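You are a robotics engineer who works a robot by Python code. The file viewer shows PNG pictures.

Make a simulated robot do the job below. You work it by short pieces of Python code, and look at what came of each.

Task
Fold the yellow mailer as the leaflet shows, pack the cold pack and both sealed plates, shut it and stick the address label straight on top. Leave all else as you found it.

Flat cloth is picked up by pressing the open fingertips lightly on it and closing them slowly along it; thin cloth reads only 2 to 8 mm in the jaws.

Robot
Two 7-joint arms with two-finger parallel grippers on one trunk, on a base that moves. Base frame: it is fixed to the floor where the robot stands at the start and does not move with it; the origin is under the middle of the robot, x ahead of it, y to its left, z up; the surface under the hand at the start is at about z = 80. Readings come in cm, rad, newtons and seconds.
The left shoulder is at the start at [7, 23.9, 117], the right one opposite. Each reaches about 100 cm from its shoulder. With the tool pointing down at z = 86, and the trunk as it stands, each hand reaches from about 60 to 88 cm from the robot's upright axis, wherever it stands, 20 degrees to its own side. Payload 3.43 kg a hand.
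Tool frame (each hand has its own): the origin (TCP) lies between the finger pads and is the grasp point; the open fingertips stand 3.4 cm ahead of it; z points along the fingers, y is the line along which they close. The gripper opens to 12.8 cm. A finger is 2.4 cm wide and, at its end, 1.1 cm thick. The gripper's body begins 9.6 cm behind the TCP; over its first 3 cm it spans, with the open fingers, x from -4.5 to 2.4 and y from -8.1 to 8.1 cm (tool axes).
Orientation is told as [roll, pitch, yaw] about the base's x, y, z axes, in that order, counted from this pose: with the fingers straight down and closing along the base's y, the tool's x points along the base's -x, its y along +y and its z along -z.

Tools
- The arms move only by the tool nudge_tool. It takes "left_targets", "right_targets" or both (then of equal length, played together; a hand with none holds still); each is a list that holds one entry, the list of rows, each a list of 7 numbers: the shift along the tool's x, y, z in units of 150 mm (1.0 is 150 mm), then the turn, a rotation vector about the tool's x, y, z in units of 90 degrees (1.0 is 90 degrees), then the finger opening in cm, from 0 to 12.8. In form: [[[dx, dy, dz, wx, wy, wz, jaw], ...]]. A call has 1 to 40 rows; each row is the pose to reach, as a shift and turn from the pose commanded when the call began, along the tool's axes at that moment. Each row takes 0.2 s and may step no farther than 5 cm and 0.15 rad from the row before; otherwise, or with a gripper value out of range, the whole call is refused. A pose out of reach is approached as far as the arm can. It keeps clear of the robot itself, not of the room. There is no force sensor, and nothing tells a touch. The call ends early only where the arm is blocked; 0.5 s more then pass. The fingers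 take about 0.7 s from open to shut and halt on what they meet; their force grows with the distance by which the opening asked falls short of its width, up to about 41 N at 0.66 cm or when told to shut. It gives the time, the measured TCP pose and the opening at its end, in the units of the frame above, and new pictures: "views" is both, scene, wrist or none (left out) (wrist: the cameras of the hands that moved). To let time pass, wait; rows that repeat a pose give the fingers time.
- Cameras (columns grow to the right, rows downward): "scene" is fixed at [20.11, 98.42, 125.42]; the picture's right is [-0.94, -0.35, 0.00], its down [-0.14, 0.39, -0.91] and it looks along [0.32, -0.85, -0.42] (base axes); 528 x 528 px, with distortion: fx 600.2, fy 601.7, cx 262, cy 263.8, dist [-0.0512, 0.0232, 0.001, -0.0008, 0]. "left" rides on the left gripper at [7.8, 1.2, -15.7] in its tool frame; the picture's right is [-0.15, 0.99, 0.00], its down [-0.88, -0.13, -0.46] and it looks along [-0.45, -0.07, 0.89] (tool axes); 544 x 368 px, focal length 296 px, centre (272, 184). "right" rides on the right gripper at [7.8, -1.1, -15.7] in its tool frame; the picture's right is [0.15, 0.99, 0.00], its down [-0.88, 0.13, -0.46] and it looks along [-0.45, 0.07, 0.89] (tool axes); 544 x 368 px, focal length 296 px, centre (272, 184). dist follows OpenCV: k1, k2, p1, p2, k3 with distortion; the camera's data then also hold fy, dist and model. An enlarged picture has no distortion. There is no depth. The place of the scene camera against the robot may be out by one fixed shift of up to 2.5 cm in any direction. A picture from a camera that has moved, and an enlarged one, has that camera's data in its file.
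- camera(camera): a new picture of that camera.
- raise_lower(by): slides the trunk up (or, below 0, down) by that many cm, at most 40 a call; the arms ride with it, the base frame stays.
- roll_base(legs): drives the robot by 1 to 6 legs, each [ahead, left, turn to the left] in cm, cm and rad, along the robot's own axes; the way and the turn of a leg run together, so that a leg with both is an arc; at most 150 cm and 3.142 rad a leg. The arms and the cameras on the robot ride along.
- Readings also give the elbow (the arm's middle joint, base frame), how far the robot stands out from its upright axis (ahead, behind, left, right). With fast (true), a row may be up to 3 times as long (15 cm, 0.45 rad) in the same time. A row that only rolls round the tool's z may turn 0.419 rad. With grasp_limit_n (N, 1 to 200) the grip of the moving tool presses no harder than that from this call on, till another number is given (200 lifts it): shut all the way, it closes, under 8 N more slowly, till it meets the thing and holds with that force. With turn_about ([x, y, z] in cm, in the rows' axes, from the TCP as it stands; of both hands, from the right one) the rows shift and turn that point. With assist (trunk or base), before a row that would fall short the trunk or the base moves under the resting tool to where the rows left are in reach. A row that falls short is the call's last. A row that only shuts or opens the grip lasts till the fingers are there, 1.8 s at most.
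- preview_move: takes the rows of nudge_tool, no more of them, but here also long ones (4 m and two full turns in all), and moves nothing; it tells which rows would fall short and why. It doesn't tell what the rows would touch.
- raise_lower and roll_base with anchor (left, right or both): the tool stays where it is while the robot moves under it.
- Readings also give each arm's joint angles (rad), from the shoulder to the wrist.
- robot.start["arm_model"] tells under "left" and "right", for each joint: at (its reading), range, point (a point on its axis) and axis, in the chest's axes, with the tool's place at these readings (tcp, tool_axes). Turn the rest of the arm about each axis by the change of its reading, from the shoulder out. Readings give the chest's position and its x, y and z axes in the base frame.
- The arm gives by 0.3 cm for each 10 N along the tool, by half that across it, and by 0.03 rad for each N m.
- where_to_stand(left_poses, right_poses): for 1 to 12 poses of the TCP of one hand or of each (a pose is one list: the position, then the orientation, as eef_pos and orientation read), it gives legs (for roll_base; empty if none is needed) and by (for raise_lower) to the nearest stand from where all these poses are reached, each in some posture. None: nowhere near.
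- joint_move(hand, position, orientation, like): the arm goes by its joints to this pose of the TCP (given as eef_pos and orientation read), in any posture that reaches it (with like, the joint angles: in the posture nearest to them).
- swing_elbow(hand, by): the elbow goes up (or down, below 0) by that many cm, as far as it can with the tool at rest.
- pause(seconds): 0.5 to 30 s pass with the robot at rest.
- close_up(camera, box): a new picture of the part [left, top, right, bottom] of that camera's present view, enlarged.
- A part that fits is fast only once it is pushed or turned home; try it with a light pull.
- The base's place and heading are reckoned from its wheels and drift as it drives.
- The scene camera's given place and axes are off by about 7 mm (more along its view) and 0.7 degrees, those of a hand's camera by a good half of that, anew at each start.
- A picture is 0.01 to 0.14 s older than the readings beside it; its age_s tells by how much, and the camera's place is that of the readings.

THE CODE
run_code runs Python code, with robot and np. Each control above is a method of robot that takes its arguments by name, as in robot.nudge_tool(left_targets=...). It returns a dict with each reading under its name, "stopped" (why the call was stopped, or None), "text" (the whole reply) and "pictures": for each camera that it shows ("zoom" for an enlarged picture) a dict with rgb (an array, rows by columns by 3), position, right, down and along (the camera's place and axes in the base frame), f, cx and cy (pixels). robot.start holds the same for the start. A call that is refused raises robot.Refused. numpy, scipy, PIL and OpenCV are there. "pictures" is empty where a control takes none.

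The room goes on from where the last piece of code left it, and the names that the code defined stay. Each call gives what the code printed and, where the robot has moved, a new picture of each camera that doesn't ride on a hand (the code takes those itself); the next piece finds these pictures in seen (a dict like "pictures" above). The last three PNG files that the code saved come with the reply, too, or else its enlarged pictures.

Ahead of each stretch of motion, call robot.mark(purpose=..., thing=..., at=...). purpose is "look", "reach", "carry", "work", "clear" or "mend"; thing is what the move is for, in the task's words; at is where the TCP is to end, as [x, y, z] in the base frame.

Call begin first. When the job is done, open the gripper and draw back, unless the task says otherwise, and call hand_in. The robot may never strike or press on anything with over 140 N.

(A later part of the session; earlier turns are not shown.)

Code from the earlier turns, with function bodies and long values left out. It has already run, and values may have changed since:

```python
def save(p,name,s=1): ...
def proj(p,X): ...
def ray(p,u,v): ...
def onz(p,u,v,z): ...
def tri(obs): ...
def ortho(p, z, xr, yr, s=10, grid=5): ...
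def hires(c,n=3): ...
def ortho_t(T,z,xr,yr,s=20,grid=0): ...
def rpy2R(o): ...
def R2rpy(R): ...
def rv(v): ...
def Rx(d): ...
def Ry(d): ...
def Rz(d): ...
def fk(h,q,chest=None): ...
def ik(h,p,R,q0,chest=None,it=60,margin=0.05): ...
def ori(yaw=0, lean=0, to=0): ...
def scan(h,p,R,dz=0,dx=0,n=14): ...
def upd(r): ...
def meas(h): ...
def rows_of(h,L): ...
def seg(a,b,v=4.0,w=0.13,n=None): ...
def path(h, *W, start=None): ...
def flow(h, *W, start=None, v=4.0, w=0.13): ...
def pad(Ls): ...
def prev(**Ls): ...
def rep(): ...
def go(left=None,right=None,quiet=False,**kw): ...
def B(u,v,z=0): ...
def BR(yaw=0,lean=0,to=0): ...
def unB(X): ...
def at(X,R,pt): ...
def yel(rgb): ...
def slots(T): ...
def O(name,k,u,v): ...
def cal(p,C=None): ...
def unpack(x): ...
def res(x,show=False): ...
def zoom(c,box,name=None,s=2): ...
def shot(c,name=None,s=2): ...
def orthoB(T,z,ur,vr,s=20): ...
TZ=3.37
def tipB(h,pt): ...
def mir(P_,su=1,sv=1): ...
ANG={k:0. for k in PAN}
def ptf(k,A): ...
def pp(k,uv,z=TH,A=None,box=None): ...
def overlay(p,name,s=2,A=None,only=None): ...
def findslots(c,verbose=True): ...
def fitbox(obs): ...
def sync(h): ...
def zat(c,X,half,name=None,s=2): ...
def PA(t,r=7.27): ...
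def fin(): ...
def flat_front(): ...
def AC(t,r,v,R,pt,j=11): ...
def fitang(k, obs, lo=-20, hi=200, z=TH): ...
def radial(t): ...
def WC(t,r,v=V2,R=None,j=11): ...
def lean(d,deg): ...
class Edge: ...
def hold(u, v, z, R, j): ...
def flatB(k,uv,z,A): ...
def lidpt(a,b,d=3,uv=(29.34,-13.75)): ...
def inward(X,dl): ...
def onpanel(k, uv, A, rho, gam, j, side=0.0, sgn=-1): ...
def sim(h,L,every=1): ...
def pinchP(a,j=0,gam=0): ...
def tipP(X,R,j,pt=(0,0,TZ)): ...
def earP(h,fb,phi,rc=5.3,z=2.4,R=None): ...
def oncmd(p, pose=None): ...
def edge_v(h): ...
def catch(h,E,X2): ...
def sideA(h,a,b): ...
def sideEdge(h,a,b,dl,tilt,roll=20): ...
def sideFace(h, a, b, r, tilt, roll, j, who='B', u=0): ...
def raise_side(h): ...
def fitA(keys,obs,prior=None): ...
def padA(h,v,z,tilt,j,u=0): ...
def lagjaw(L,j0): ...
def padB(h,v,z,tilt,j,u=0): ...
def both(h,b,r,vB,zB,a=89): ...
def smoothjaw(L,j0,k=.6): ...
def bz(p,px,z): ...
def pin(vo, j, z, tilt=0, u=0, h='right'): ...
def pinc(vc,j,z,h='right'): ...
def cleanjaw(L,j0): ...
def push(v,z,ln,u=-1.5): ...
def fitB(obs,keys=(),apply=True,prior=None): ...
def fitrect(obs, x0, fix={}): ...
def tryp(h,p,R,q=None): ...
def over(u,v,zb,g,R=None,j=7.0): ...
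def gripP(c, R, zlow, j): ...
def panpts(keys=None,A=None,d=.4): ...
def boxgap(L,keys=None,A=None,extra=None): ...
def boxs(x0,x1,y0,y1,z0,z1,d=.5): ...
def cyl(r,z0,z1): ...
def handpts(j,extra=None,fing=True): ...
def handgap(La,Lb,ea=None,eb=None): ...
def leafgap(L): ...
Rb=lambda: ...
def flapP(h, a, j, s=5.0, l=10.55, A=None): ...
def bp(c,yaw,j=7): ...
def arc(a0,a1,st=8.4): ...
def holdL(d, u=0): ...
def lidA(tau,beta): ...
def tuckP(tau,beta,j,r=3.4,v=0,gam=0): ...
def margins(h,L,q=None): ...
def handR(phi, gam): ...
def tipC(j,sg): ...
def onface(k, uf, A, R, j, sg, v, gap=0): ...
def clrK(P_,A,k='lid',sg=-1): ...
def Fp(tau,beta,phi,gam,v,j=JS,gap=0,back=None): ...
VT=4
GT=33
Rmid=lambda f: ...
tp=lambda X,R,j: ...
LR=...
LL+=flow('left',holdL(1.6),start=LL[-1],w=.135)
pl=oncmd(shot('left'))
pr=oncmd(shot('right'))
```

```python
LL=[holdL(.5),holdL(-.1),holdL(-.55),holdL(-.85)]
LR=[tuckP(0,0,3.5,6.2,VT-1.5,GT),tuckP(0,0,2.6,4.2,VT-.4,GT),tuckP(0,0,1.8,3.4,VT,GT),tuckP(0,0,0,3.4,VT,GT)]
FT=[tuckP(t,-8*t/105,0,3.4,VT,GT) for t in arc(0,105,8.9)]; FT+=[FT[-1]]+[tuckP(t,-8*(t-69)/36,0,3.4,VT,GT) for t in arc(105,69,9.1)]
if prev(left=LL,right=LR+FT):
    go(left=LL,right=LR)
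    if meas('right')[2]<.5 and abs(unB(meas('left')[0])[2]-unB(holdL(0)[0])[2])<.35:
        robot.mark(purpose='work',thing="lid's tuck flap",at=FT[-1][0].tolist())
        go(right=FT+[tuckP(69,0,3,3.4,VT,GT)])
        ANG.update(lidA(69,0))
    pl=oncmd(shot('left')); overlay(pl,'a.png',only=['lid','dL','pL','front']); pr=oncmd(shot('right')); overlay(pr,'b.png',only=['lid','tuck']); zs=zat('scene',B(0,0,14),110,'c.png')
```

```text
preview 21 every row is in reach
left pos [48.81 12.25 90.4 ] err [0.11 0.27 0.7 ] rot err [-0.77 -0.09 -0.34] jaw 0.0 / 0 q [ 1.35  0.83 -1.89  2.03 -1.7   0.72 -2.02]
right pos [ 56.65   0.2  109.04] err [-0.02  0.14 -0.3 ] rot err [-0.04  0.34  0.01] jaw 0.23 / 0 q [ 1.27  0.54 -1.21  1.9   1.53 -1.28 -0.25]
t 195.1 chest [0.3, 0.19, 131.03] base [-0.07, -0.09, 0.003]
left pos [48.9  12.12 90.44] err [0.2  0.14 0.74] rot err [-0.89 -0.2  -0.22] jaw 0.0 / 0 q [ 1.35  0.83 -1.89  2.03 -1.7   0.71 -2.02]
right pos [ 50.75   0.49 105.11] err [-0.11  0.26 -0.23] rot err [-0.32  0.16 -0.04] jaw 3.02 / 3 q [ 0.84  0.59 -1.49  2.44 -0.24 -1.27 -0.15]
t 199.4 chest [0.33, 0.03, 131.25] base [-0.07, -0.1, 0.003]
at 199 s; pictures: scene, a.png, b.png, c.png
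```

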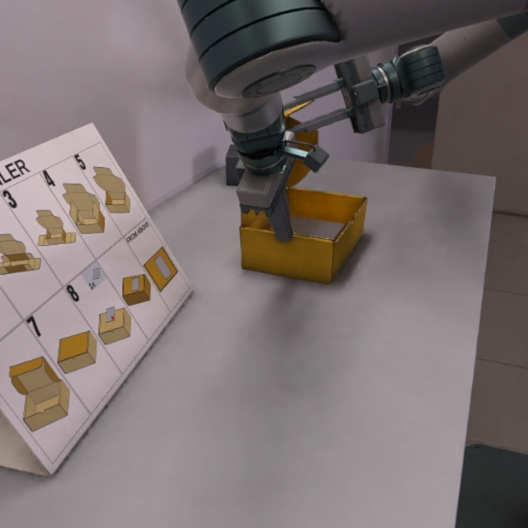

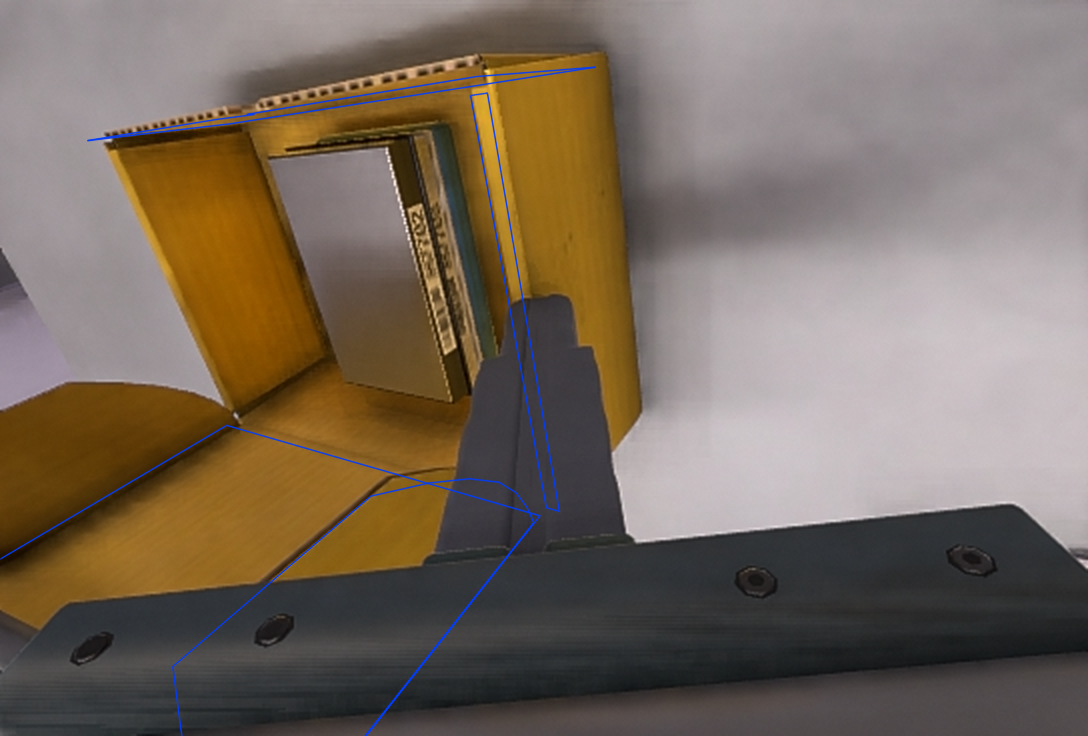

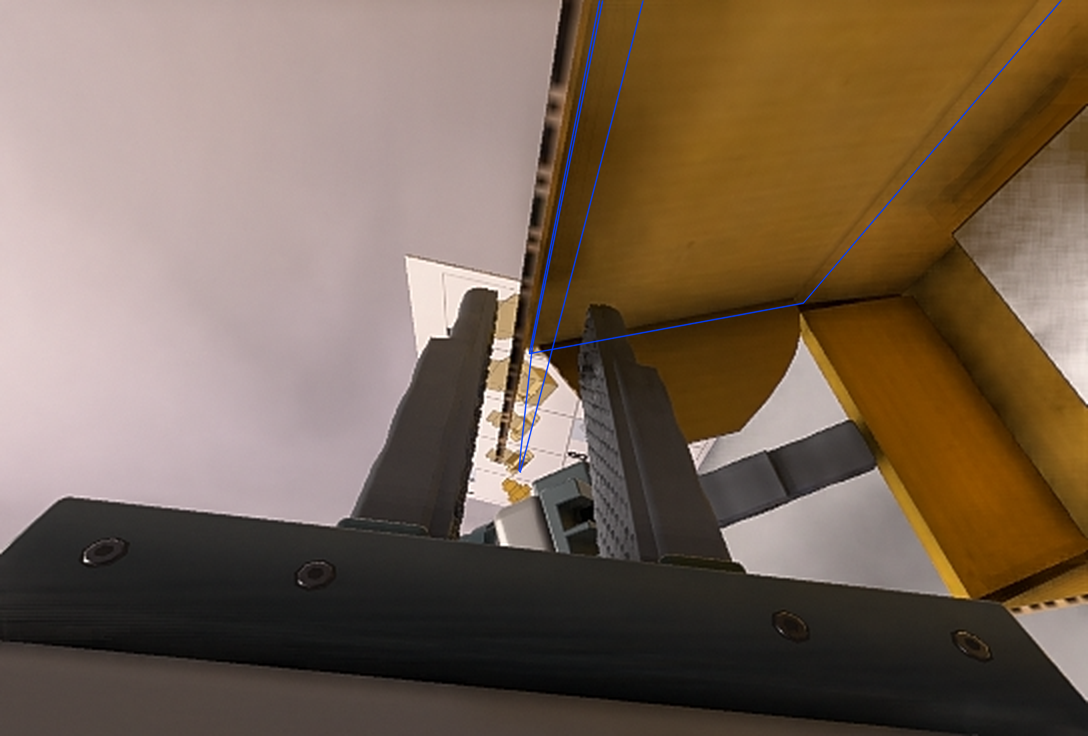

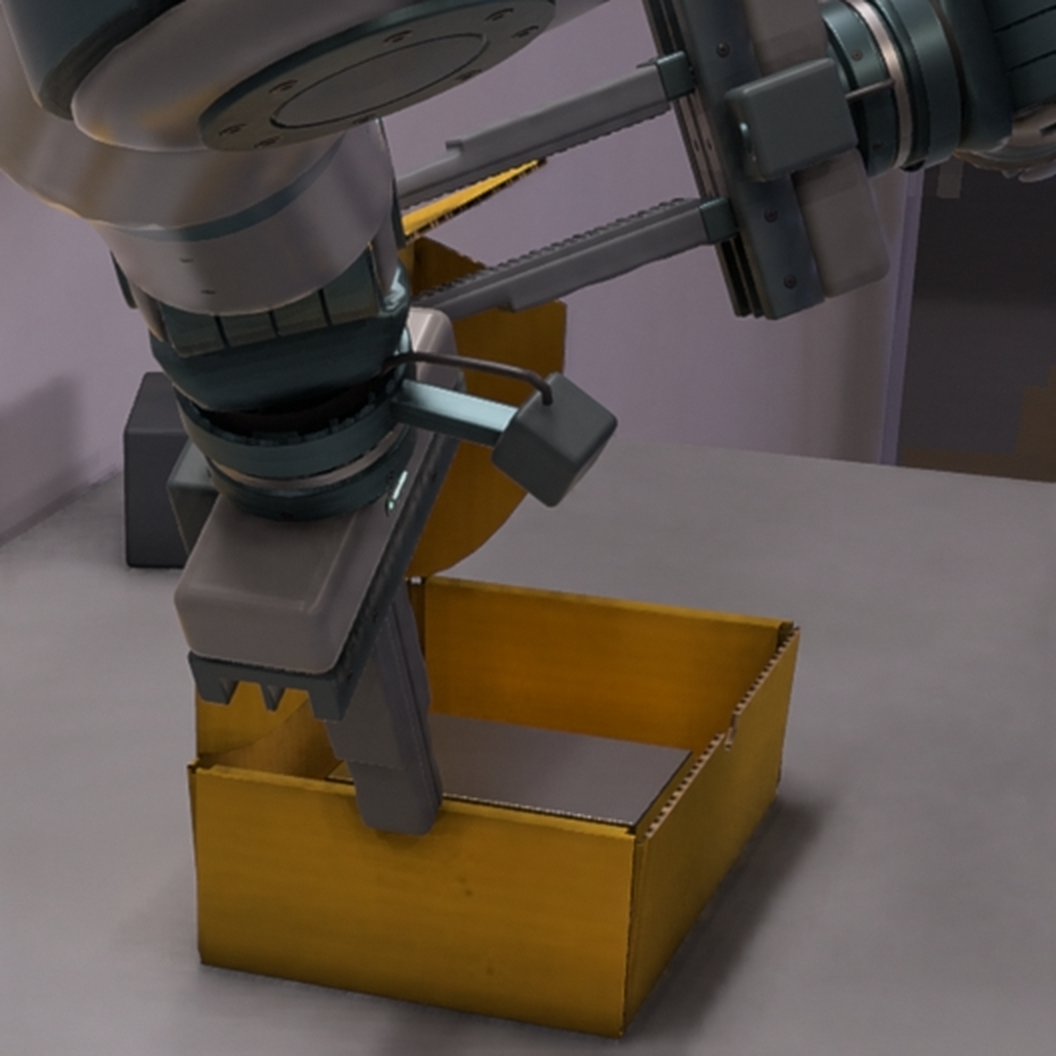

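```python
pl=shot('left'); zr=oncmd(zat('right',pp('lid',(25,11))[0],120,'a.png')); zs=zat('scene',B(0,0,8),80,'b.png'); zl=zat('left',B(-7,0,7.7),130,'c.png')
```

```text
at 199 s; pictures: a.png, b.png, c.png
```

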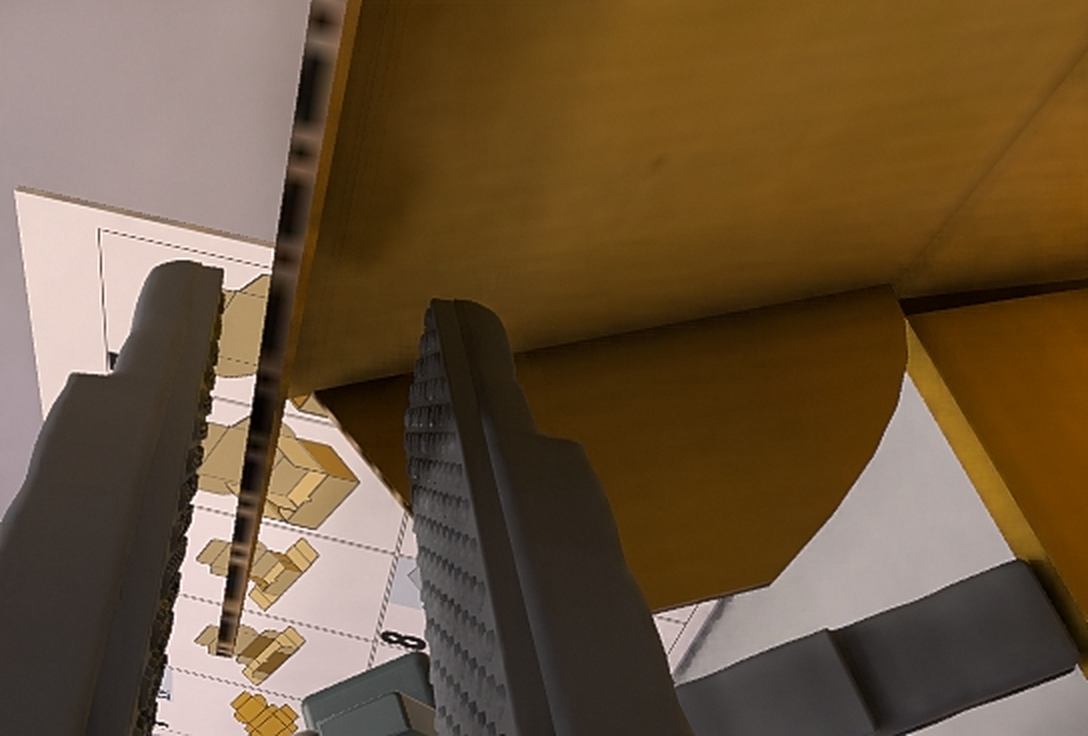

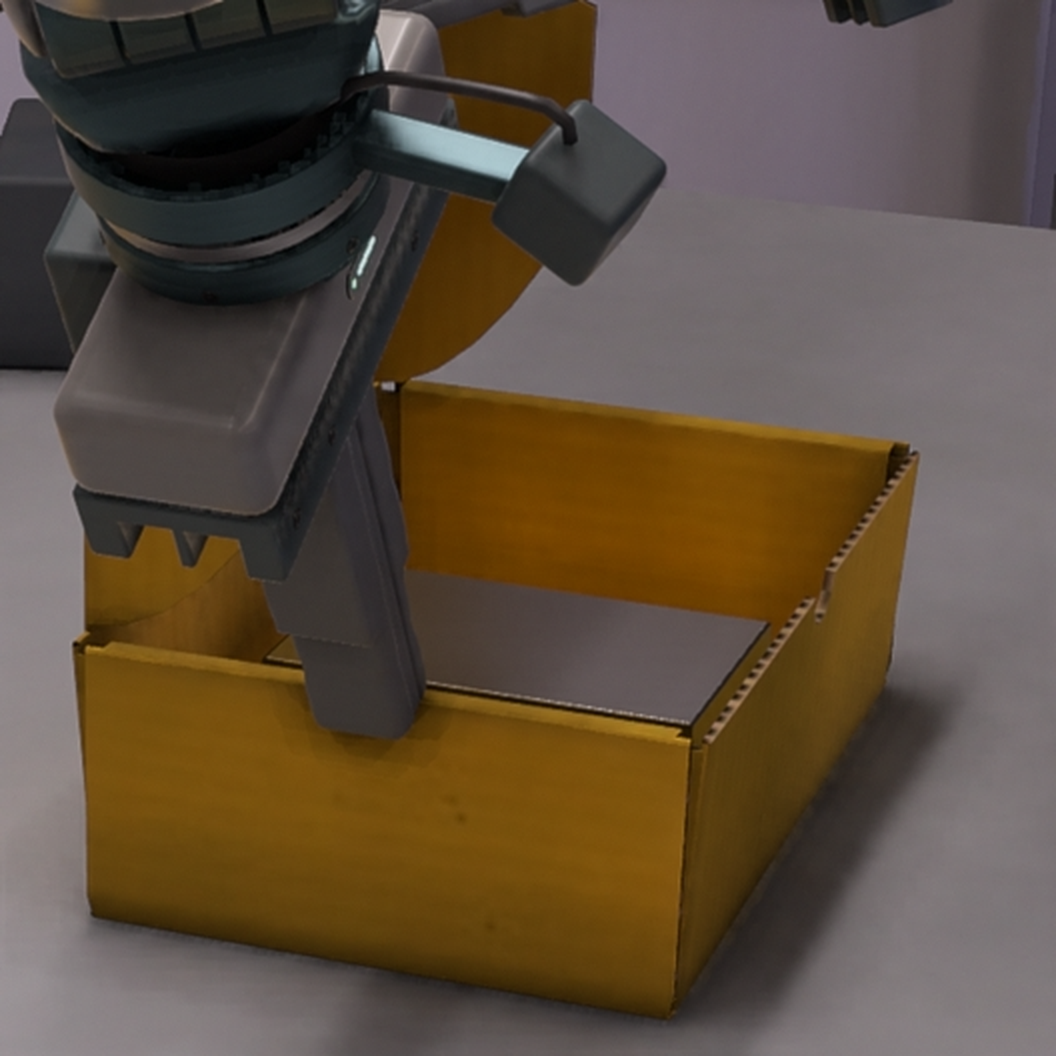

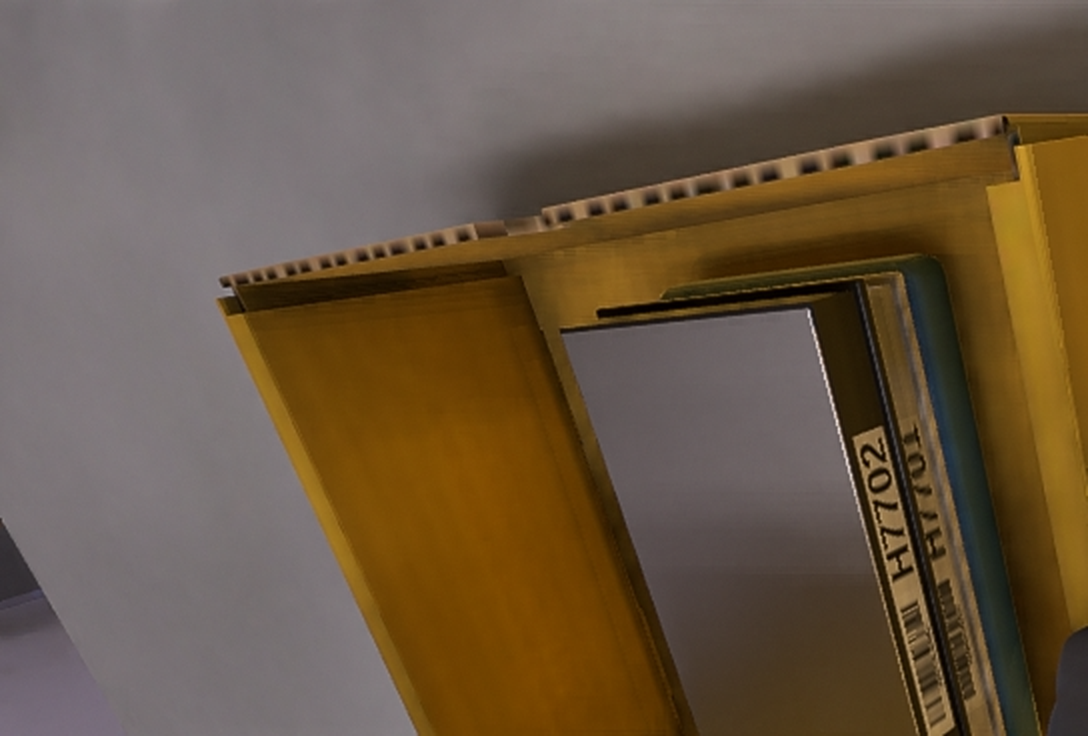

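```python
obs=[(zs,'sL',(-8.03,19.7,0),(691,738)),(zs,'sL',(8.03,19.7,0),(85,646)),(zs,'sR',(-8.03,-19.7,0),(909,444)),(zs,'back',(15.42,11.8,0),(74,644)),(zs,'front',(-15.42,-11.8,0),(919,453)),(zs,'dR',(28.1,-17.62,.25),(597,6)),
(zl,'sL',(-8.03,19.7,0),(1030,145)),(zl,'sR',(-8.03,-19.7,0),(218,298)),(zl,'front',(-15.42,-11.8,0),(220,278)),(zl,'front',(-15.42,11.8,0),(1004,115)),
(zr,'dL',(22.4,17.62,.25),(771,583)),(zr,'dL',(30.25,11.2,.25),(314,392)),(zr,'dL',(15.75,11.2,.25),(893,285)),(zr,'tuck',(37.35,10.05,.125),(226,654)),(zr,'tuck',(37.8,0,.125),(299,140))]
def tuckedge(A,box=None): pass
obs.pop()
fitB(obs,('front','back','lid','tuck'))
overlay(zr,'a.png',only=['lid','tuck','dL']); print(ANG)
```

```text
[48.51 -1.76 -1.12 86.65 84.75  5.47 63.04] res cm [-0.06  0.05 -0.04  0.03 -0.07 -0.01 -0.12  0.02 -0.06 -0.   -0.14 -0.08 -0.02  0.04 -0.14 -0.01 -0.07 -0.03  0.04  0.04 -0.   -0.03  0.18  0.05
  0.03  0.09  0.   -0.01]
{'base': 0.0, 'front': np.float64(86.65247556580951), 'back': np.float64(84.7534040782192), 'lid': np.float64(5.469238690619046), 'tuck': np.float64(63.036736102229106), 'eFL': 90.5, 'eBL': 88.5, 'dL': 91, 'sL': 90, 'pL': 90, 'iL': 90, 'eFR': 90, 'eBR': 89, 'dR': 91, 'sR': 90, 'pR': 90, 'iR': 90}
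at 199 s; pictures: a.png
```

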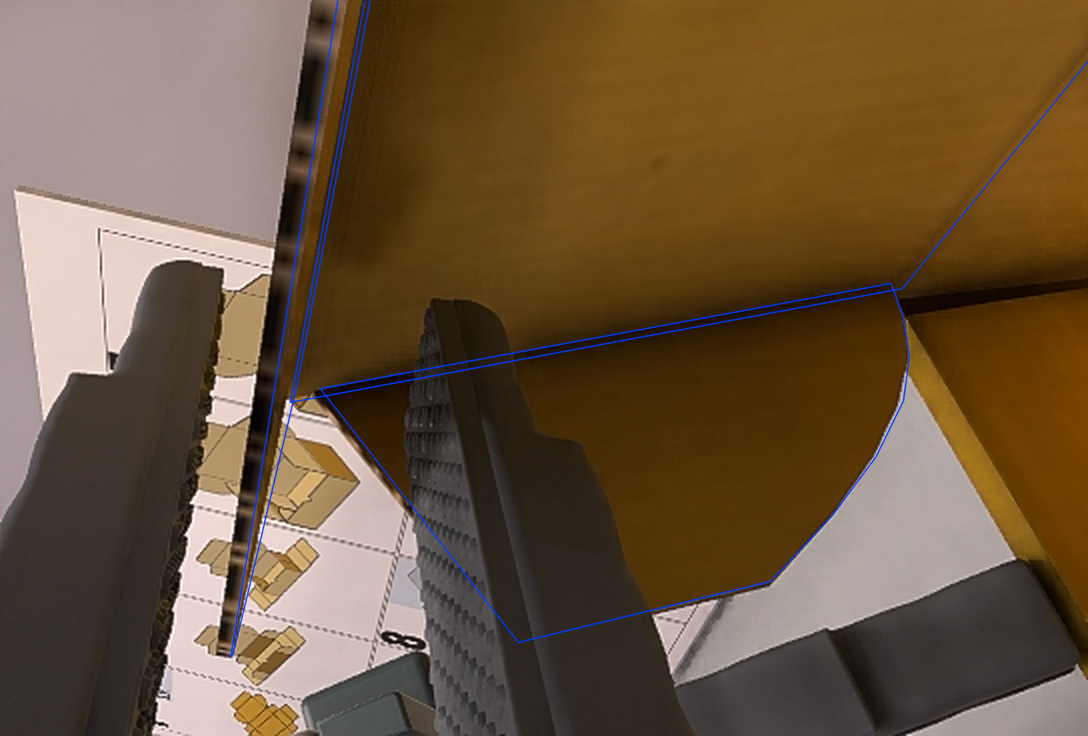

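```python
from scipy.optimize import brentq
GC=22; VC=3.5; JS=5.1
def Kp(u,z,phi,gam,j,v=VC):
    R=handR(phi,gam); return (at(B(u,v,z),R,[0,-j/2,TZ]),R,j)
TR=flow('right',Kp(3.9,27.2,55,31,4.6,4),Kp(4.2,29.0,38,28,5.1,4),Kp(6.5,29.6,20,25,5.1,4),Kp(8.9,28.0,6,22,5.1,4),Fp(63,0,0,GC,VC,JS,gap=.3)[0],w=.14)
print(len(TR),boxgap(TR))
def phiK(tau,beta,gap=0.0):
    def f(ph):
        p,R,j=Fp(tau,beta,ph,GC,VC,JS)[0]; Rp,t=ptf('lid',lidA(tau,beta)); return -((unB(p+tipC(j,-1)@R.T)-t)@Rp)[:,2].max()-gap
    return brentq(f,beta-50,beta-15)
plan=[(70,5,0),(78,11,0),(85,17,1),(91,23,2.5),(96,30,5),(99.5,37,9),(101,44,14),(101,51,None),(101,57,None)]
CL=[]
for tau,beta,ph in plan:
    ph=phiK(tau,beta) if ph is None else ph; P_,A=Fp(tau,beta,ph,GC,VC,JS); CL.append(P_); print(tau,beta,round(ph,1),clrK(P_,A),'tip',flatB('tuck',(37.8,0),0,A).round(2))
print(margins('right',TR+CL),min(handgap([holdL(0)],TR+CL))); prev(right=TR+CL+[Fp(101,70,phiK(101,70),GC,VC,JS)[0]])
```

```text
9 [1.1, 1.6, 2.3, 2.0, 1.7, 1.3, 1.1, 0.7, 0.3]
70 5 0 (np.float64(1.02), np.float64(-1.33)) tip [ 0.63  0.   25.  ]
78 11 0 (np.float64(0.7), np.float64(-0.06)) tip [-1.24  0.   23.12]
85 17 1 (np.float64(0.5), np.float64(0.91)) tip [-2.7   0.   21.18]
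91 23 2.5 (np.float64(0.35), np.float64(1.74)) tip [-3.81  0.   19.26]
96 30 5 (np.float64(0.21), np.float64(2.48)) tip [-4.81  0.   17.16]
99.5 37 9 (np.float64(0.12), np.float64(2.98)) tip [-5.58  0.   15.15]
101 44 14 (np.float64(0.05), np.float64(3.25)) tip [-6.25  0.   13.27]
101 51 20.0 (np.float64(0.0), np.float64(3.33)) tip [-6.83  0.   11.42]
101 57 26.0 (np.float64(0.0), np.float64(3.33)) tip [-7.14  0.    9.79]
(array([1.74, 0.79, 1.12, 0.02, 1.45, 0.42, 2.81]), np.float64(0.038), array([ 0.92,  0.45, -1.44,  2.4 ,  0.53, -1.58,  0.11])) 7.6
preview 19 right hand would fall short: row 2 (row 2: joint 4 at its end (1 is at the shoulder); short by 0.7 cm and 0.07 rad; another posture of the arm reaches the last pose; with assist the robot looks for a place from which the rows are in reach)
at 199 s; pictures: scene
```

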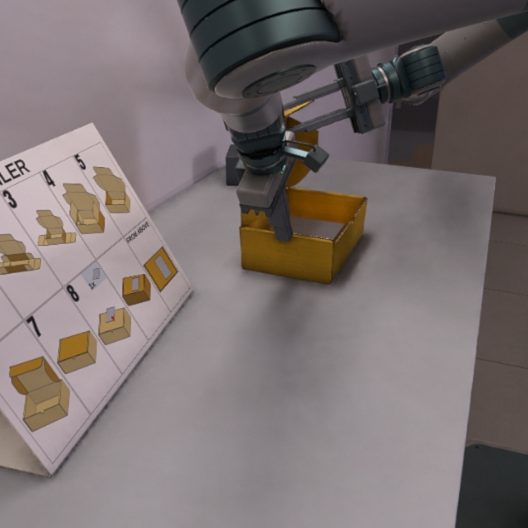

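```python
TR=flow('right',Kp(4.8,26.8,56,30,5.1,6),Kp(4.7,28.9,39,26,5.4,6.5),Kp(6.6,29.7,20,23,5.1,5.5),Kp(8.9,28.0,6,22,5.1,4),Fp(63,0,0,GC,VC,JS,gap=.3)[0],w=.14)
TR=[(p,R,5.1) for p,R,j in TR]; TR[0]=(TR[0][0],TR[0][1],4.4)
print(len(TR),boxgap(TR),margins('right',TR+CL),min(handgap([holdL(0)],TR+CL)))
if prev(right=TR+CL+[Fp(101,70,phiK(101,70),GC,VC,JS)[0]]) and min(boxgap(TR[:-1]))>.55:
    robot.mark(purpose='work',thing='lid of the mailer',at=CL[-1][0].tolist())
    go(right=TR+CL)
    ANG.update(lidA(101,57))
    pl=shot('left'); overlay(pl,'a.png',only=['lid','dL','tuck','front']); pr=oncmd(shot('right')); overlay(pr,'b.png',only=['lid','tuck','front']); zs=zat('scene',B(0,0,10),80,'c.png')
```

```text
9 [1.2, 1.6, 2.3, 1.8, 1.4, 1.3, 1.2, 0.8, 0.3] (array([1.81, 0.75, 1.12, 0.04, 1.5 , 0.31, 2.79]), np.float64(0.0), array([ 0.84,  0.43, -1.34,  2.4 ,  0.51, -1.63,  0.02])) 5.9
preview 19 every row is in reach
left pos [48.89 12.14 90.43] err [0.19 0.16 0.73] rot err [-1.01 -0.31 -0.23] jaw 0.0 / 0 q [ 1.35  0.83 -1.89  2.03 -1.7   0.71 -2.02]
right pos [43.09  1.76 96.4 ] err [-0.05  0.15  0.02] rot err [-0.15  0.01  0.22] jaw 5.17 / 5.1 q [ 0.83  0.42 -1.35  2.4   0.5  -1.64  0.03]
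t 203.6 chest [0.3, 0.09, 131.44] base [-0.07, -0.1, 0.003]
at 204 s; pictures: scene, a.png, b.png, c.png
```

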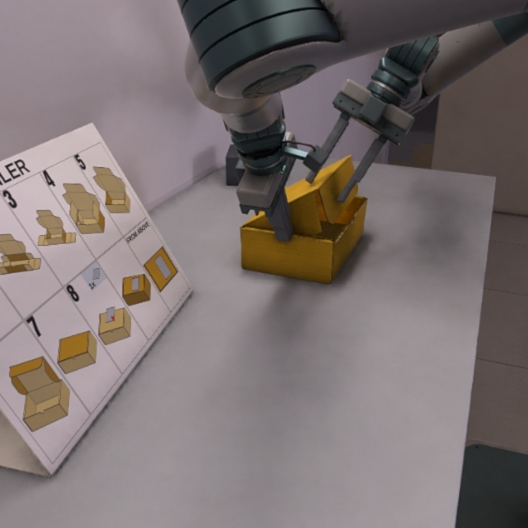

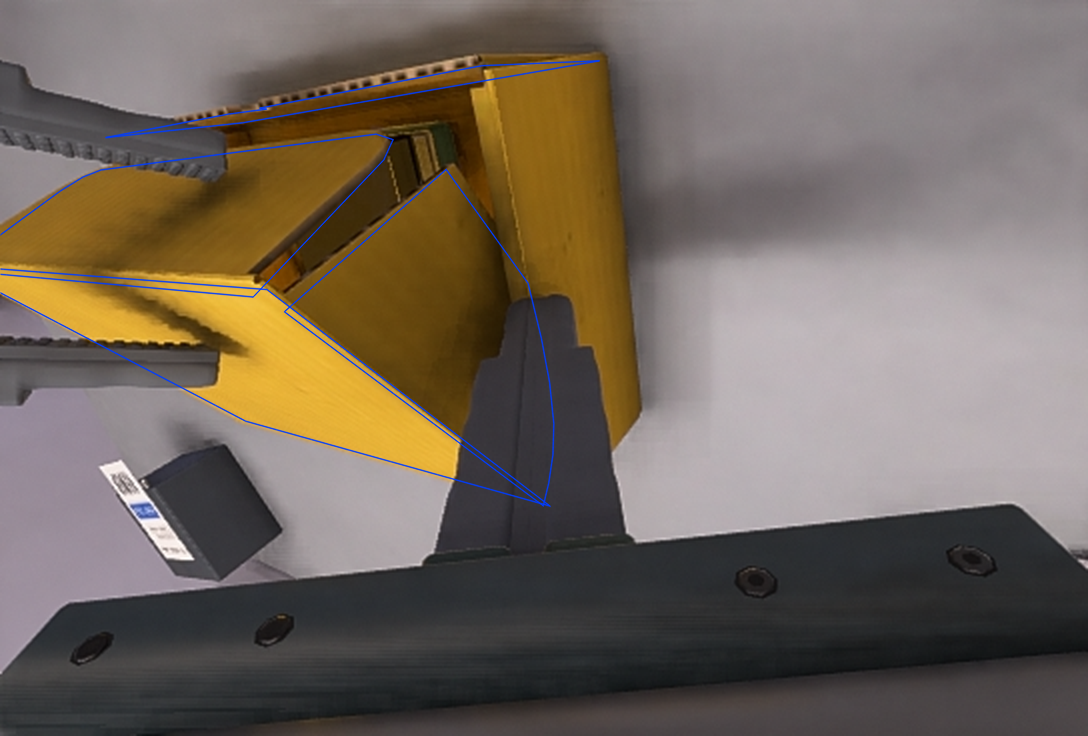

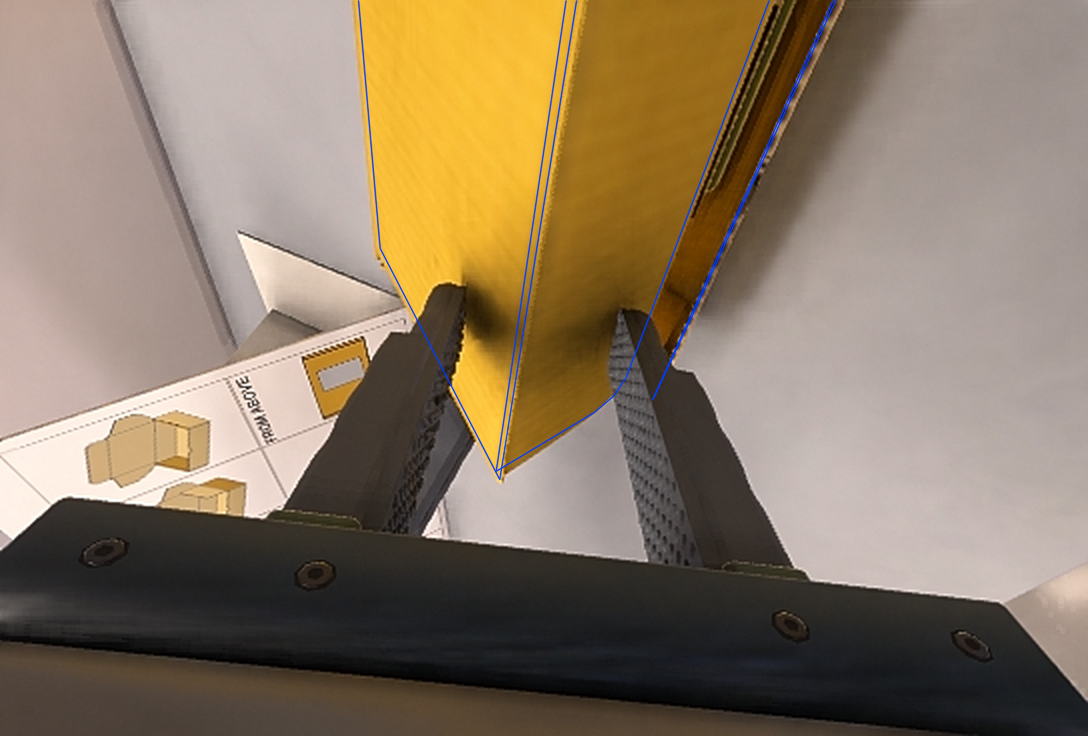

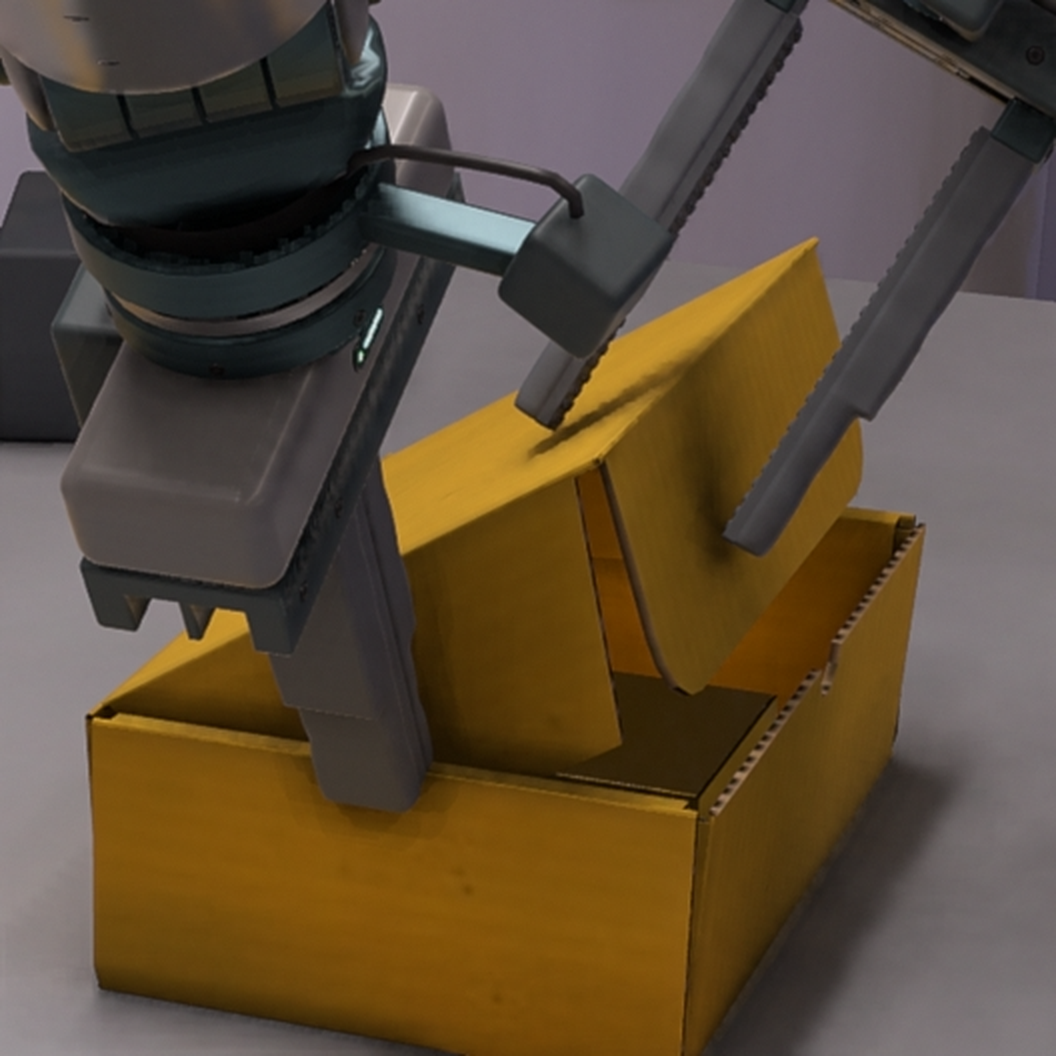

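```python
C2=[Fp(101,b,phiK(101,b),GC,VC,JS)[0] for b in (62,66,69.3)]
def Kl(beta,phi,j,back=None,a=3.33,gap=0,gam=GC):
    A=lidA(92,beta)
    if back: A['back']=back; A['lid']=90-back+beta
    return onface('lid',30.95-a,A,handR(phi,gam),j,-1,VC,gap)
C3=[Kl(70,35,6.0),Kl(73,29,7),Kl(78,23,7,86),Kl(83,18,7,87.5),Kl(87,14,7,88.5),Kl(90,12,7,89),Kl(91,12,7,89.3)]
for P_ in C2+C3:
    p,R,j=P_; X=unB(p+tipC(j,1)@R.T); K=unB(p+tipC(j,-1)@R.T); print('F low',X[X[:,2].argmin()].round(1),'F back',X[:,0].max().round(1),'K',K[K[:,2].argmin()].round(1))
print(boxgap(C2+C3,['front']),margins('right',C2+C3))
if prev(right=C2+C3):
    go(right=C2+C3)
    ANG.update(back=89,lid=91,tuck=88)
    pl=shot('left','a.png'); pr=shot('right','b.png'); zs=zat('scene',B(0,0,7),80,'c.png')
```

```text
F low [-7.2  3.5 10.5] F back -6.5 K [-2.1  3.5 13.5]
F low [-7.3  3.5  9.4] F back -6.7 K [-2.5  3.5 12.7]
F low [-7.4  3.5  8.4] F back -6.8 K [-2.8  3.5 12.1]
F low [-8.4  3.5  8.1] F back -7.8 K [-2.9  3.5 11.9]
F low [-9.8  3.5  7.6] F back -9.2 K [-3.1  3.5 11.3]
F low [-10.6   3.5   7.3] F back -9.9 K [-3.5  3.5 10.3]
F low [-11.3   3.5   6.9] F back -10.5 K [-3.9  3.5  9.3]
F low [-11.6   3.5   6.6] F back -10.9 K [-4.1  3.5  8.4]
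F low [-11.8   3.5   6.2] F back -11.0 K [-4.2  3.5  7.8]
F low [-11.8   3.5   6. ] F back -11.1 K [-4.2  3.5  7.6]
[2.7, 1.6, 0.9, 0.4, 0.9, 1.6, 2.2, 2.6, 2.8, 2.8] (array([1.88, 0.84, 1.05, 0.09, 2.18, 0.38, 2.97]), np.float64(0.0), array([ 0.76,  0.46, -1.34,  2.29,  0.68, -1.51,  0.01]))
preview 10 every row is in reach
left pos [48.89 12.15 90.42] err [0.19 0.17 0.72] rot err [-1.01 -0.31 -0.23] jaw 0.0 / 0 q [ 1.35  0.83 -1.89  2.03 -1.7   0.71 -2.02]
right pos [40.22  1.74 90.21] err [ 0.03  0.08 -0.03] rot err [ 0.06 -0.19 -0.08] jaw 7.03 / 7 q [ 0.75  0.45 -1.34  2.29  0.66 -1.52  0.01]
t 206.0 chest [0.34, 0.07, 131.44] base [-0.07, -0.1, 0.003]
at 206 s; pictures: scene, a.png, b.png, c.png
```

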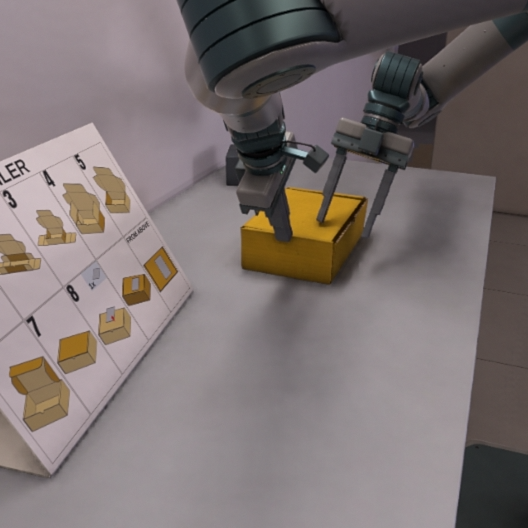

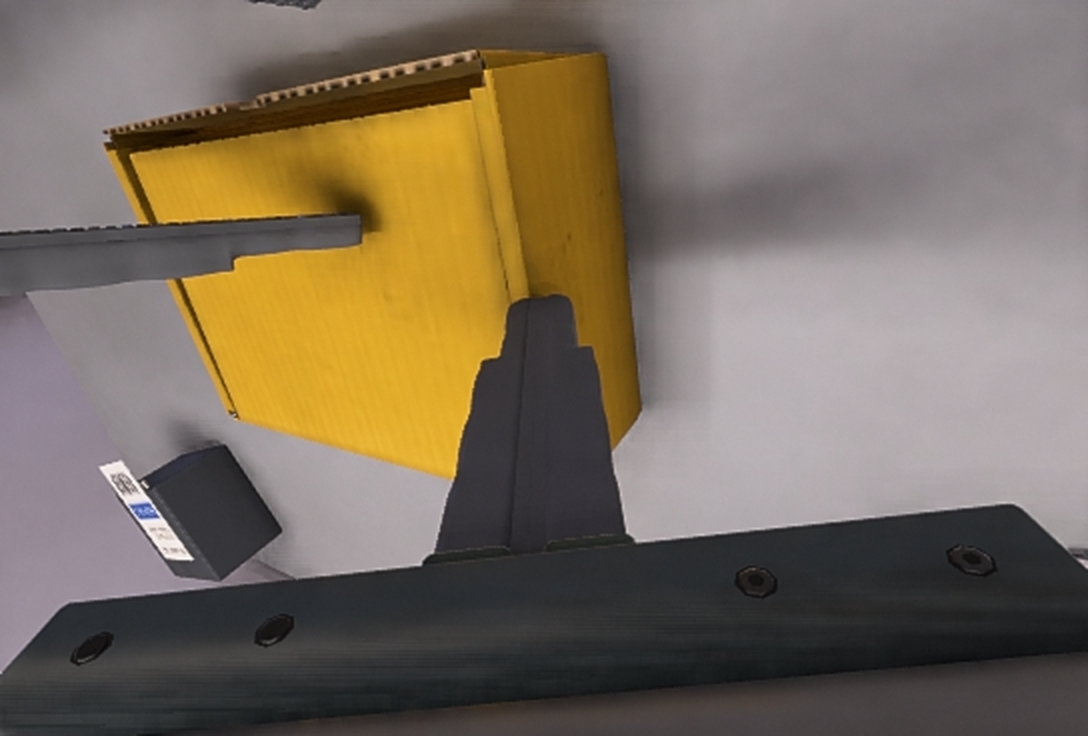

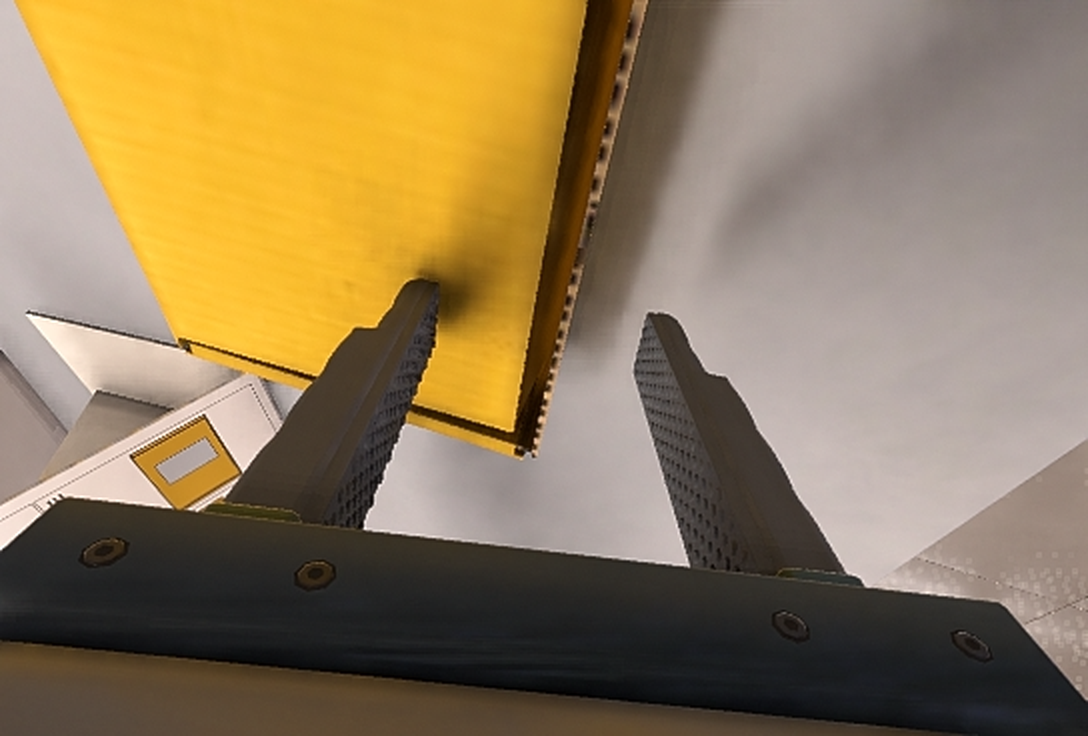

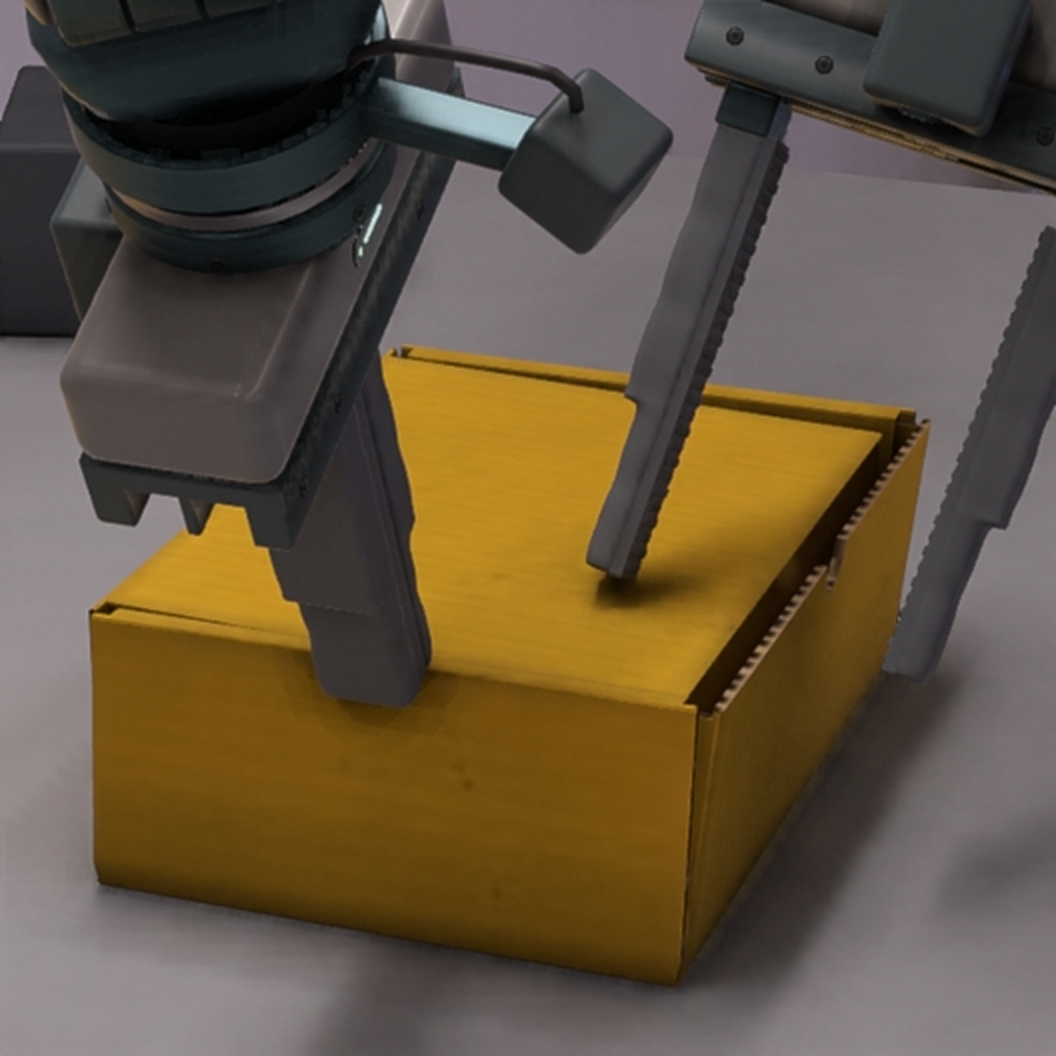

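```python
zl=zat('left',B(-7,0,7.7),130,'a.png'); zr=oncmd(zat('right',B(-6,8,7.7),100,'b.png')); zs=zat('scene',B(-6,0,7),45,'c.png')
```

```text
at 206 s; pictures: a.png, b.png, c.png
```

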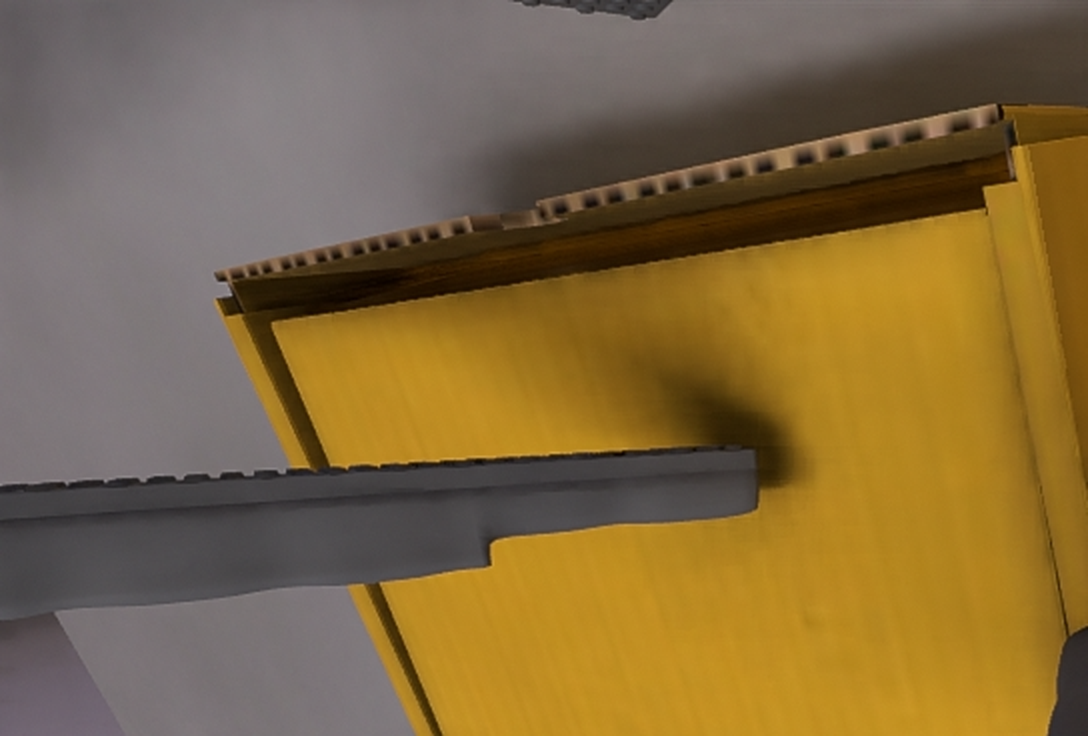

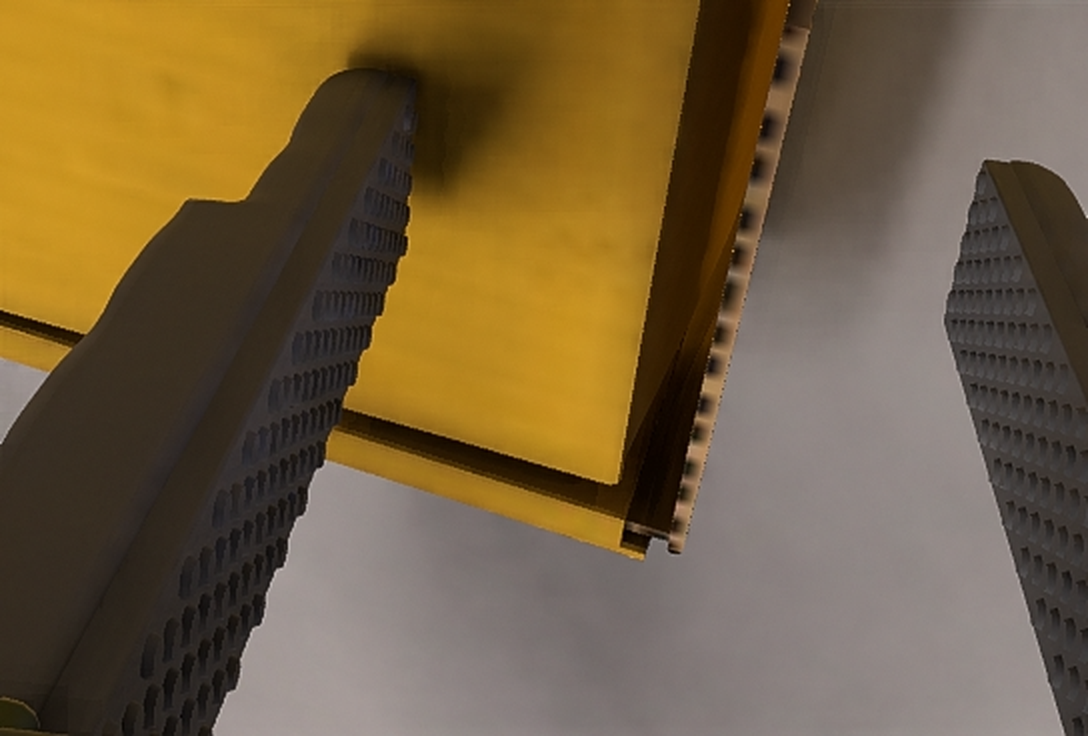

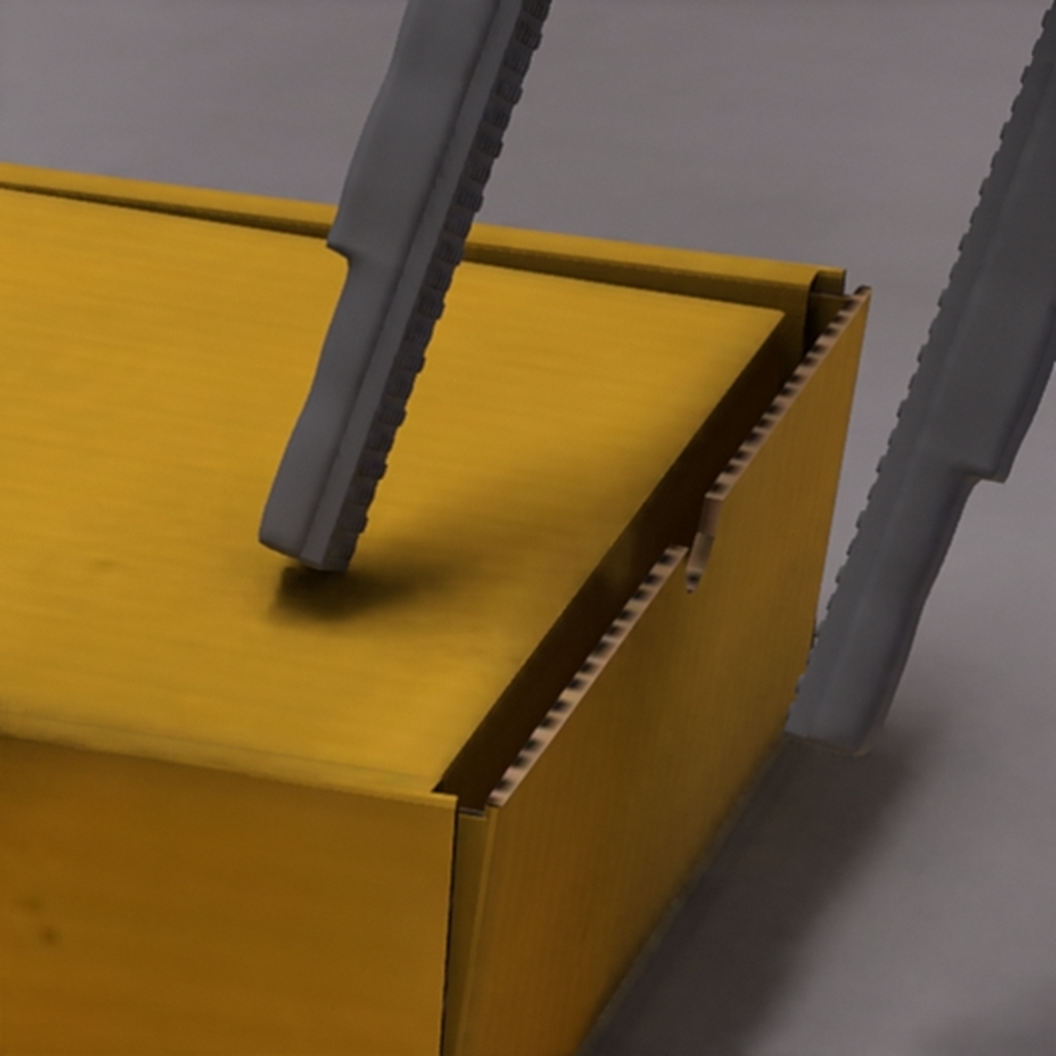

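```python
obs=[(zl,'sL',(-8.03,19.7,0),(1028,145)),(zl,'sR',(-8.03,-19.7,0),(215,299)),(zl,'front',(-15.42,-11.8,0),(214,273)),(zl,'front',(-15.42,11.8,0),(997,103)),(zl,'lid',(31.05,-11.05,0),(270,323)),
(zr,'lid',(31.05,11.05,0),(619,485)),(zr,'sL',(-8.03,19.7,0),(644,560)),(zr,'front',(-15.42,11.8,0),(682,554)),
(zs,'lid',(31.05,-11.05,0),(784,313)),(zs,'sR',(-8.03,-19.7,0),(845,271)),(zs,'sL',(-8.03,19.7,0),(456,796)),(zs,'front',(-15.42,-11.8,0),(872,290)),(zs,'front',(-15.42,11.8,0),(502,803))]
ANG.update(back=86,lid=96)
fitB(obs,('front','back','lid'))
print(flatB('lid',(30.95,0),0,ANG),flatB('lid',(15.42,0),0,ANG),flatB('front',(-15.42,5),.25,ANG),flatB('lid',(30.95-3.33,0),0,ANG))
```

```text
[48.5  -1.74 -0.86 85.52 87.   94.93] res cm [-0.07 -0.04 -0.1   0.03 -0.02 -0.02  0.04 -0.05 -0.   -0.04 -0.03  0.01 -0.05  0.04 -0.04 -0.01 -0.06  0.01 -0.09 -0.01 -0.01  0.04 -0.08 -0.01
 -0.01  0.03]
[-7.25  0.    7.26] [8.27 0.   7.78] [-8.34  5.    7.65] [-3.92  0.    7.37]
at 206 s; pictures: none, as the robot has not moved
```

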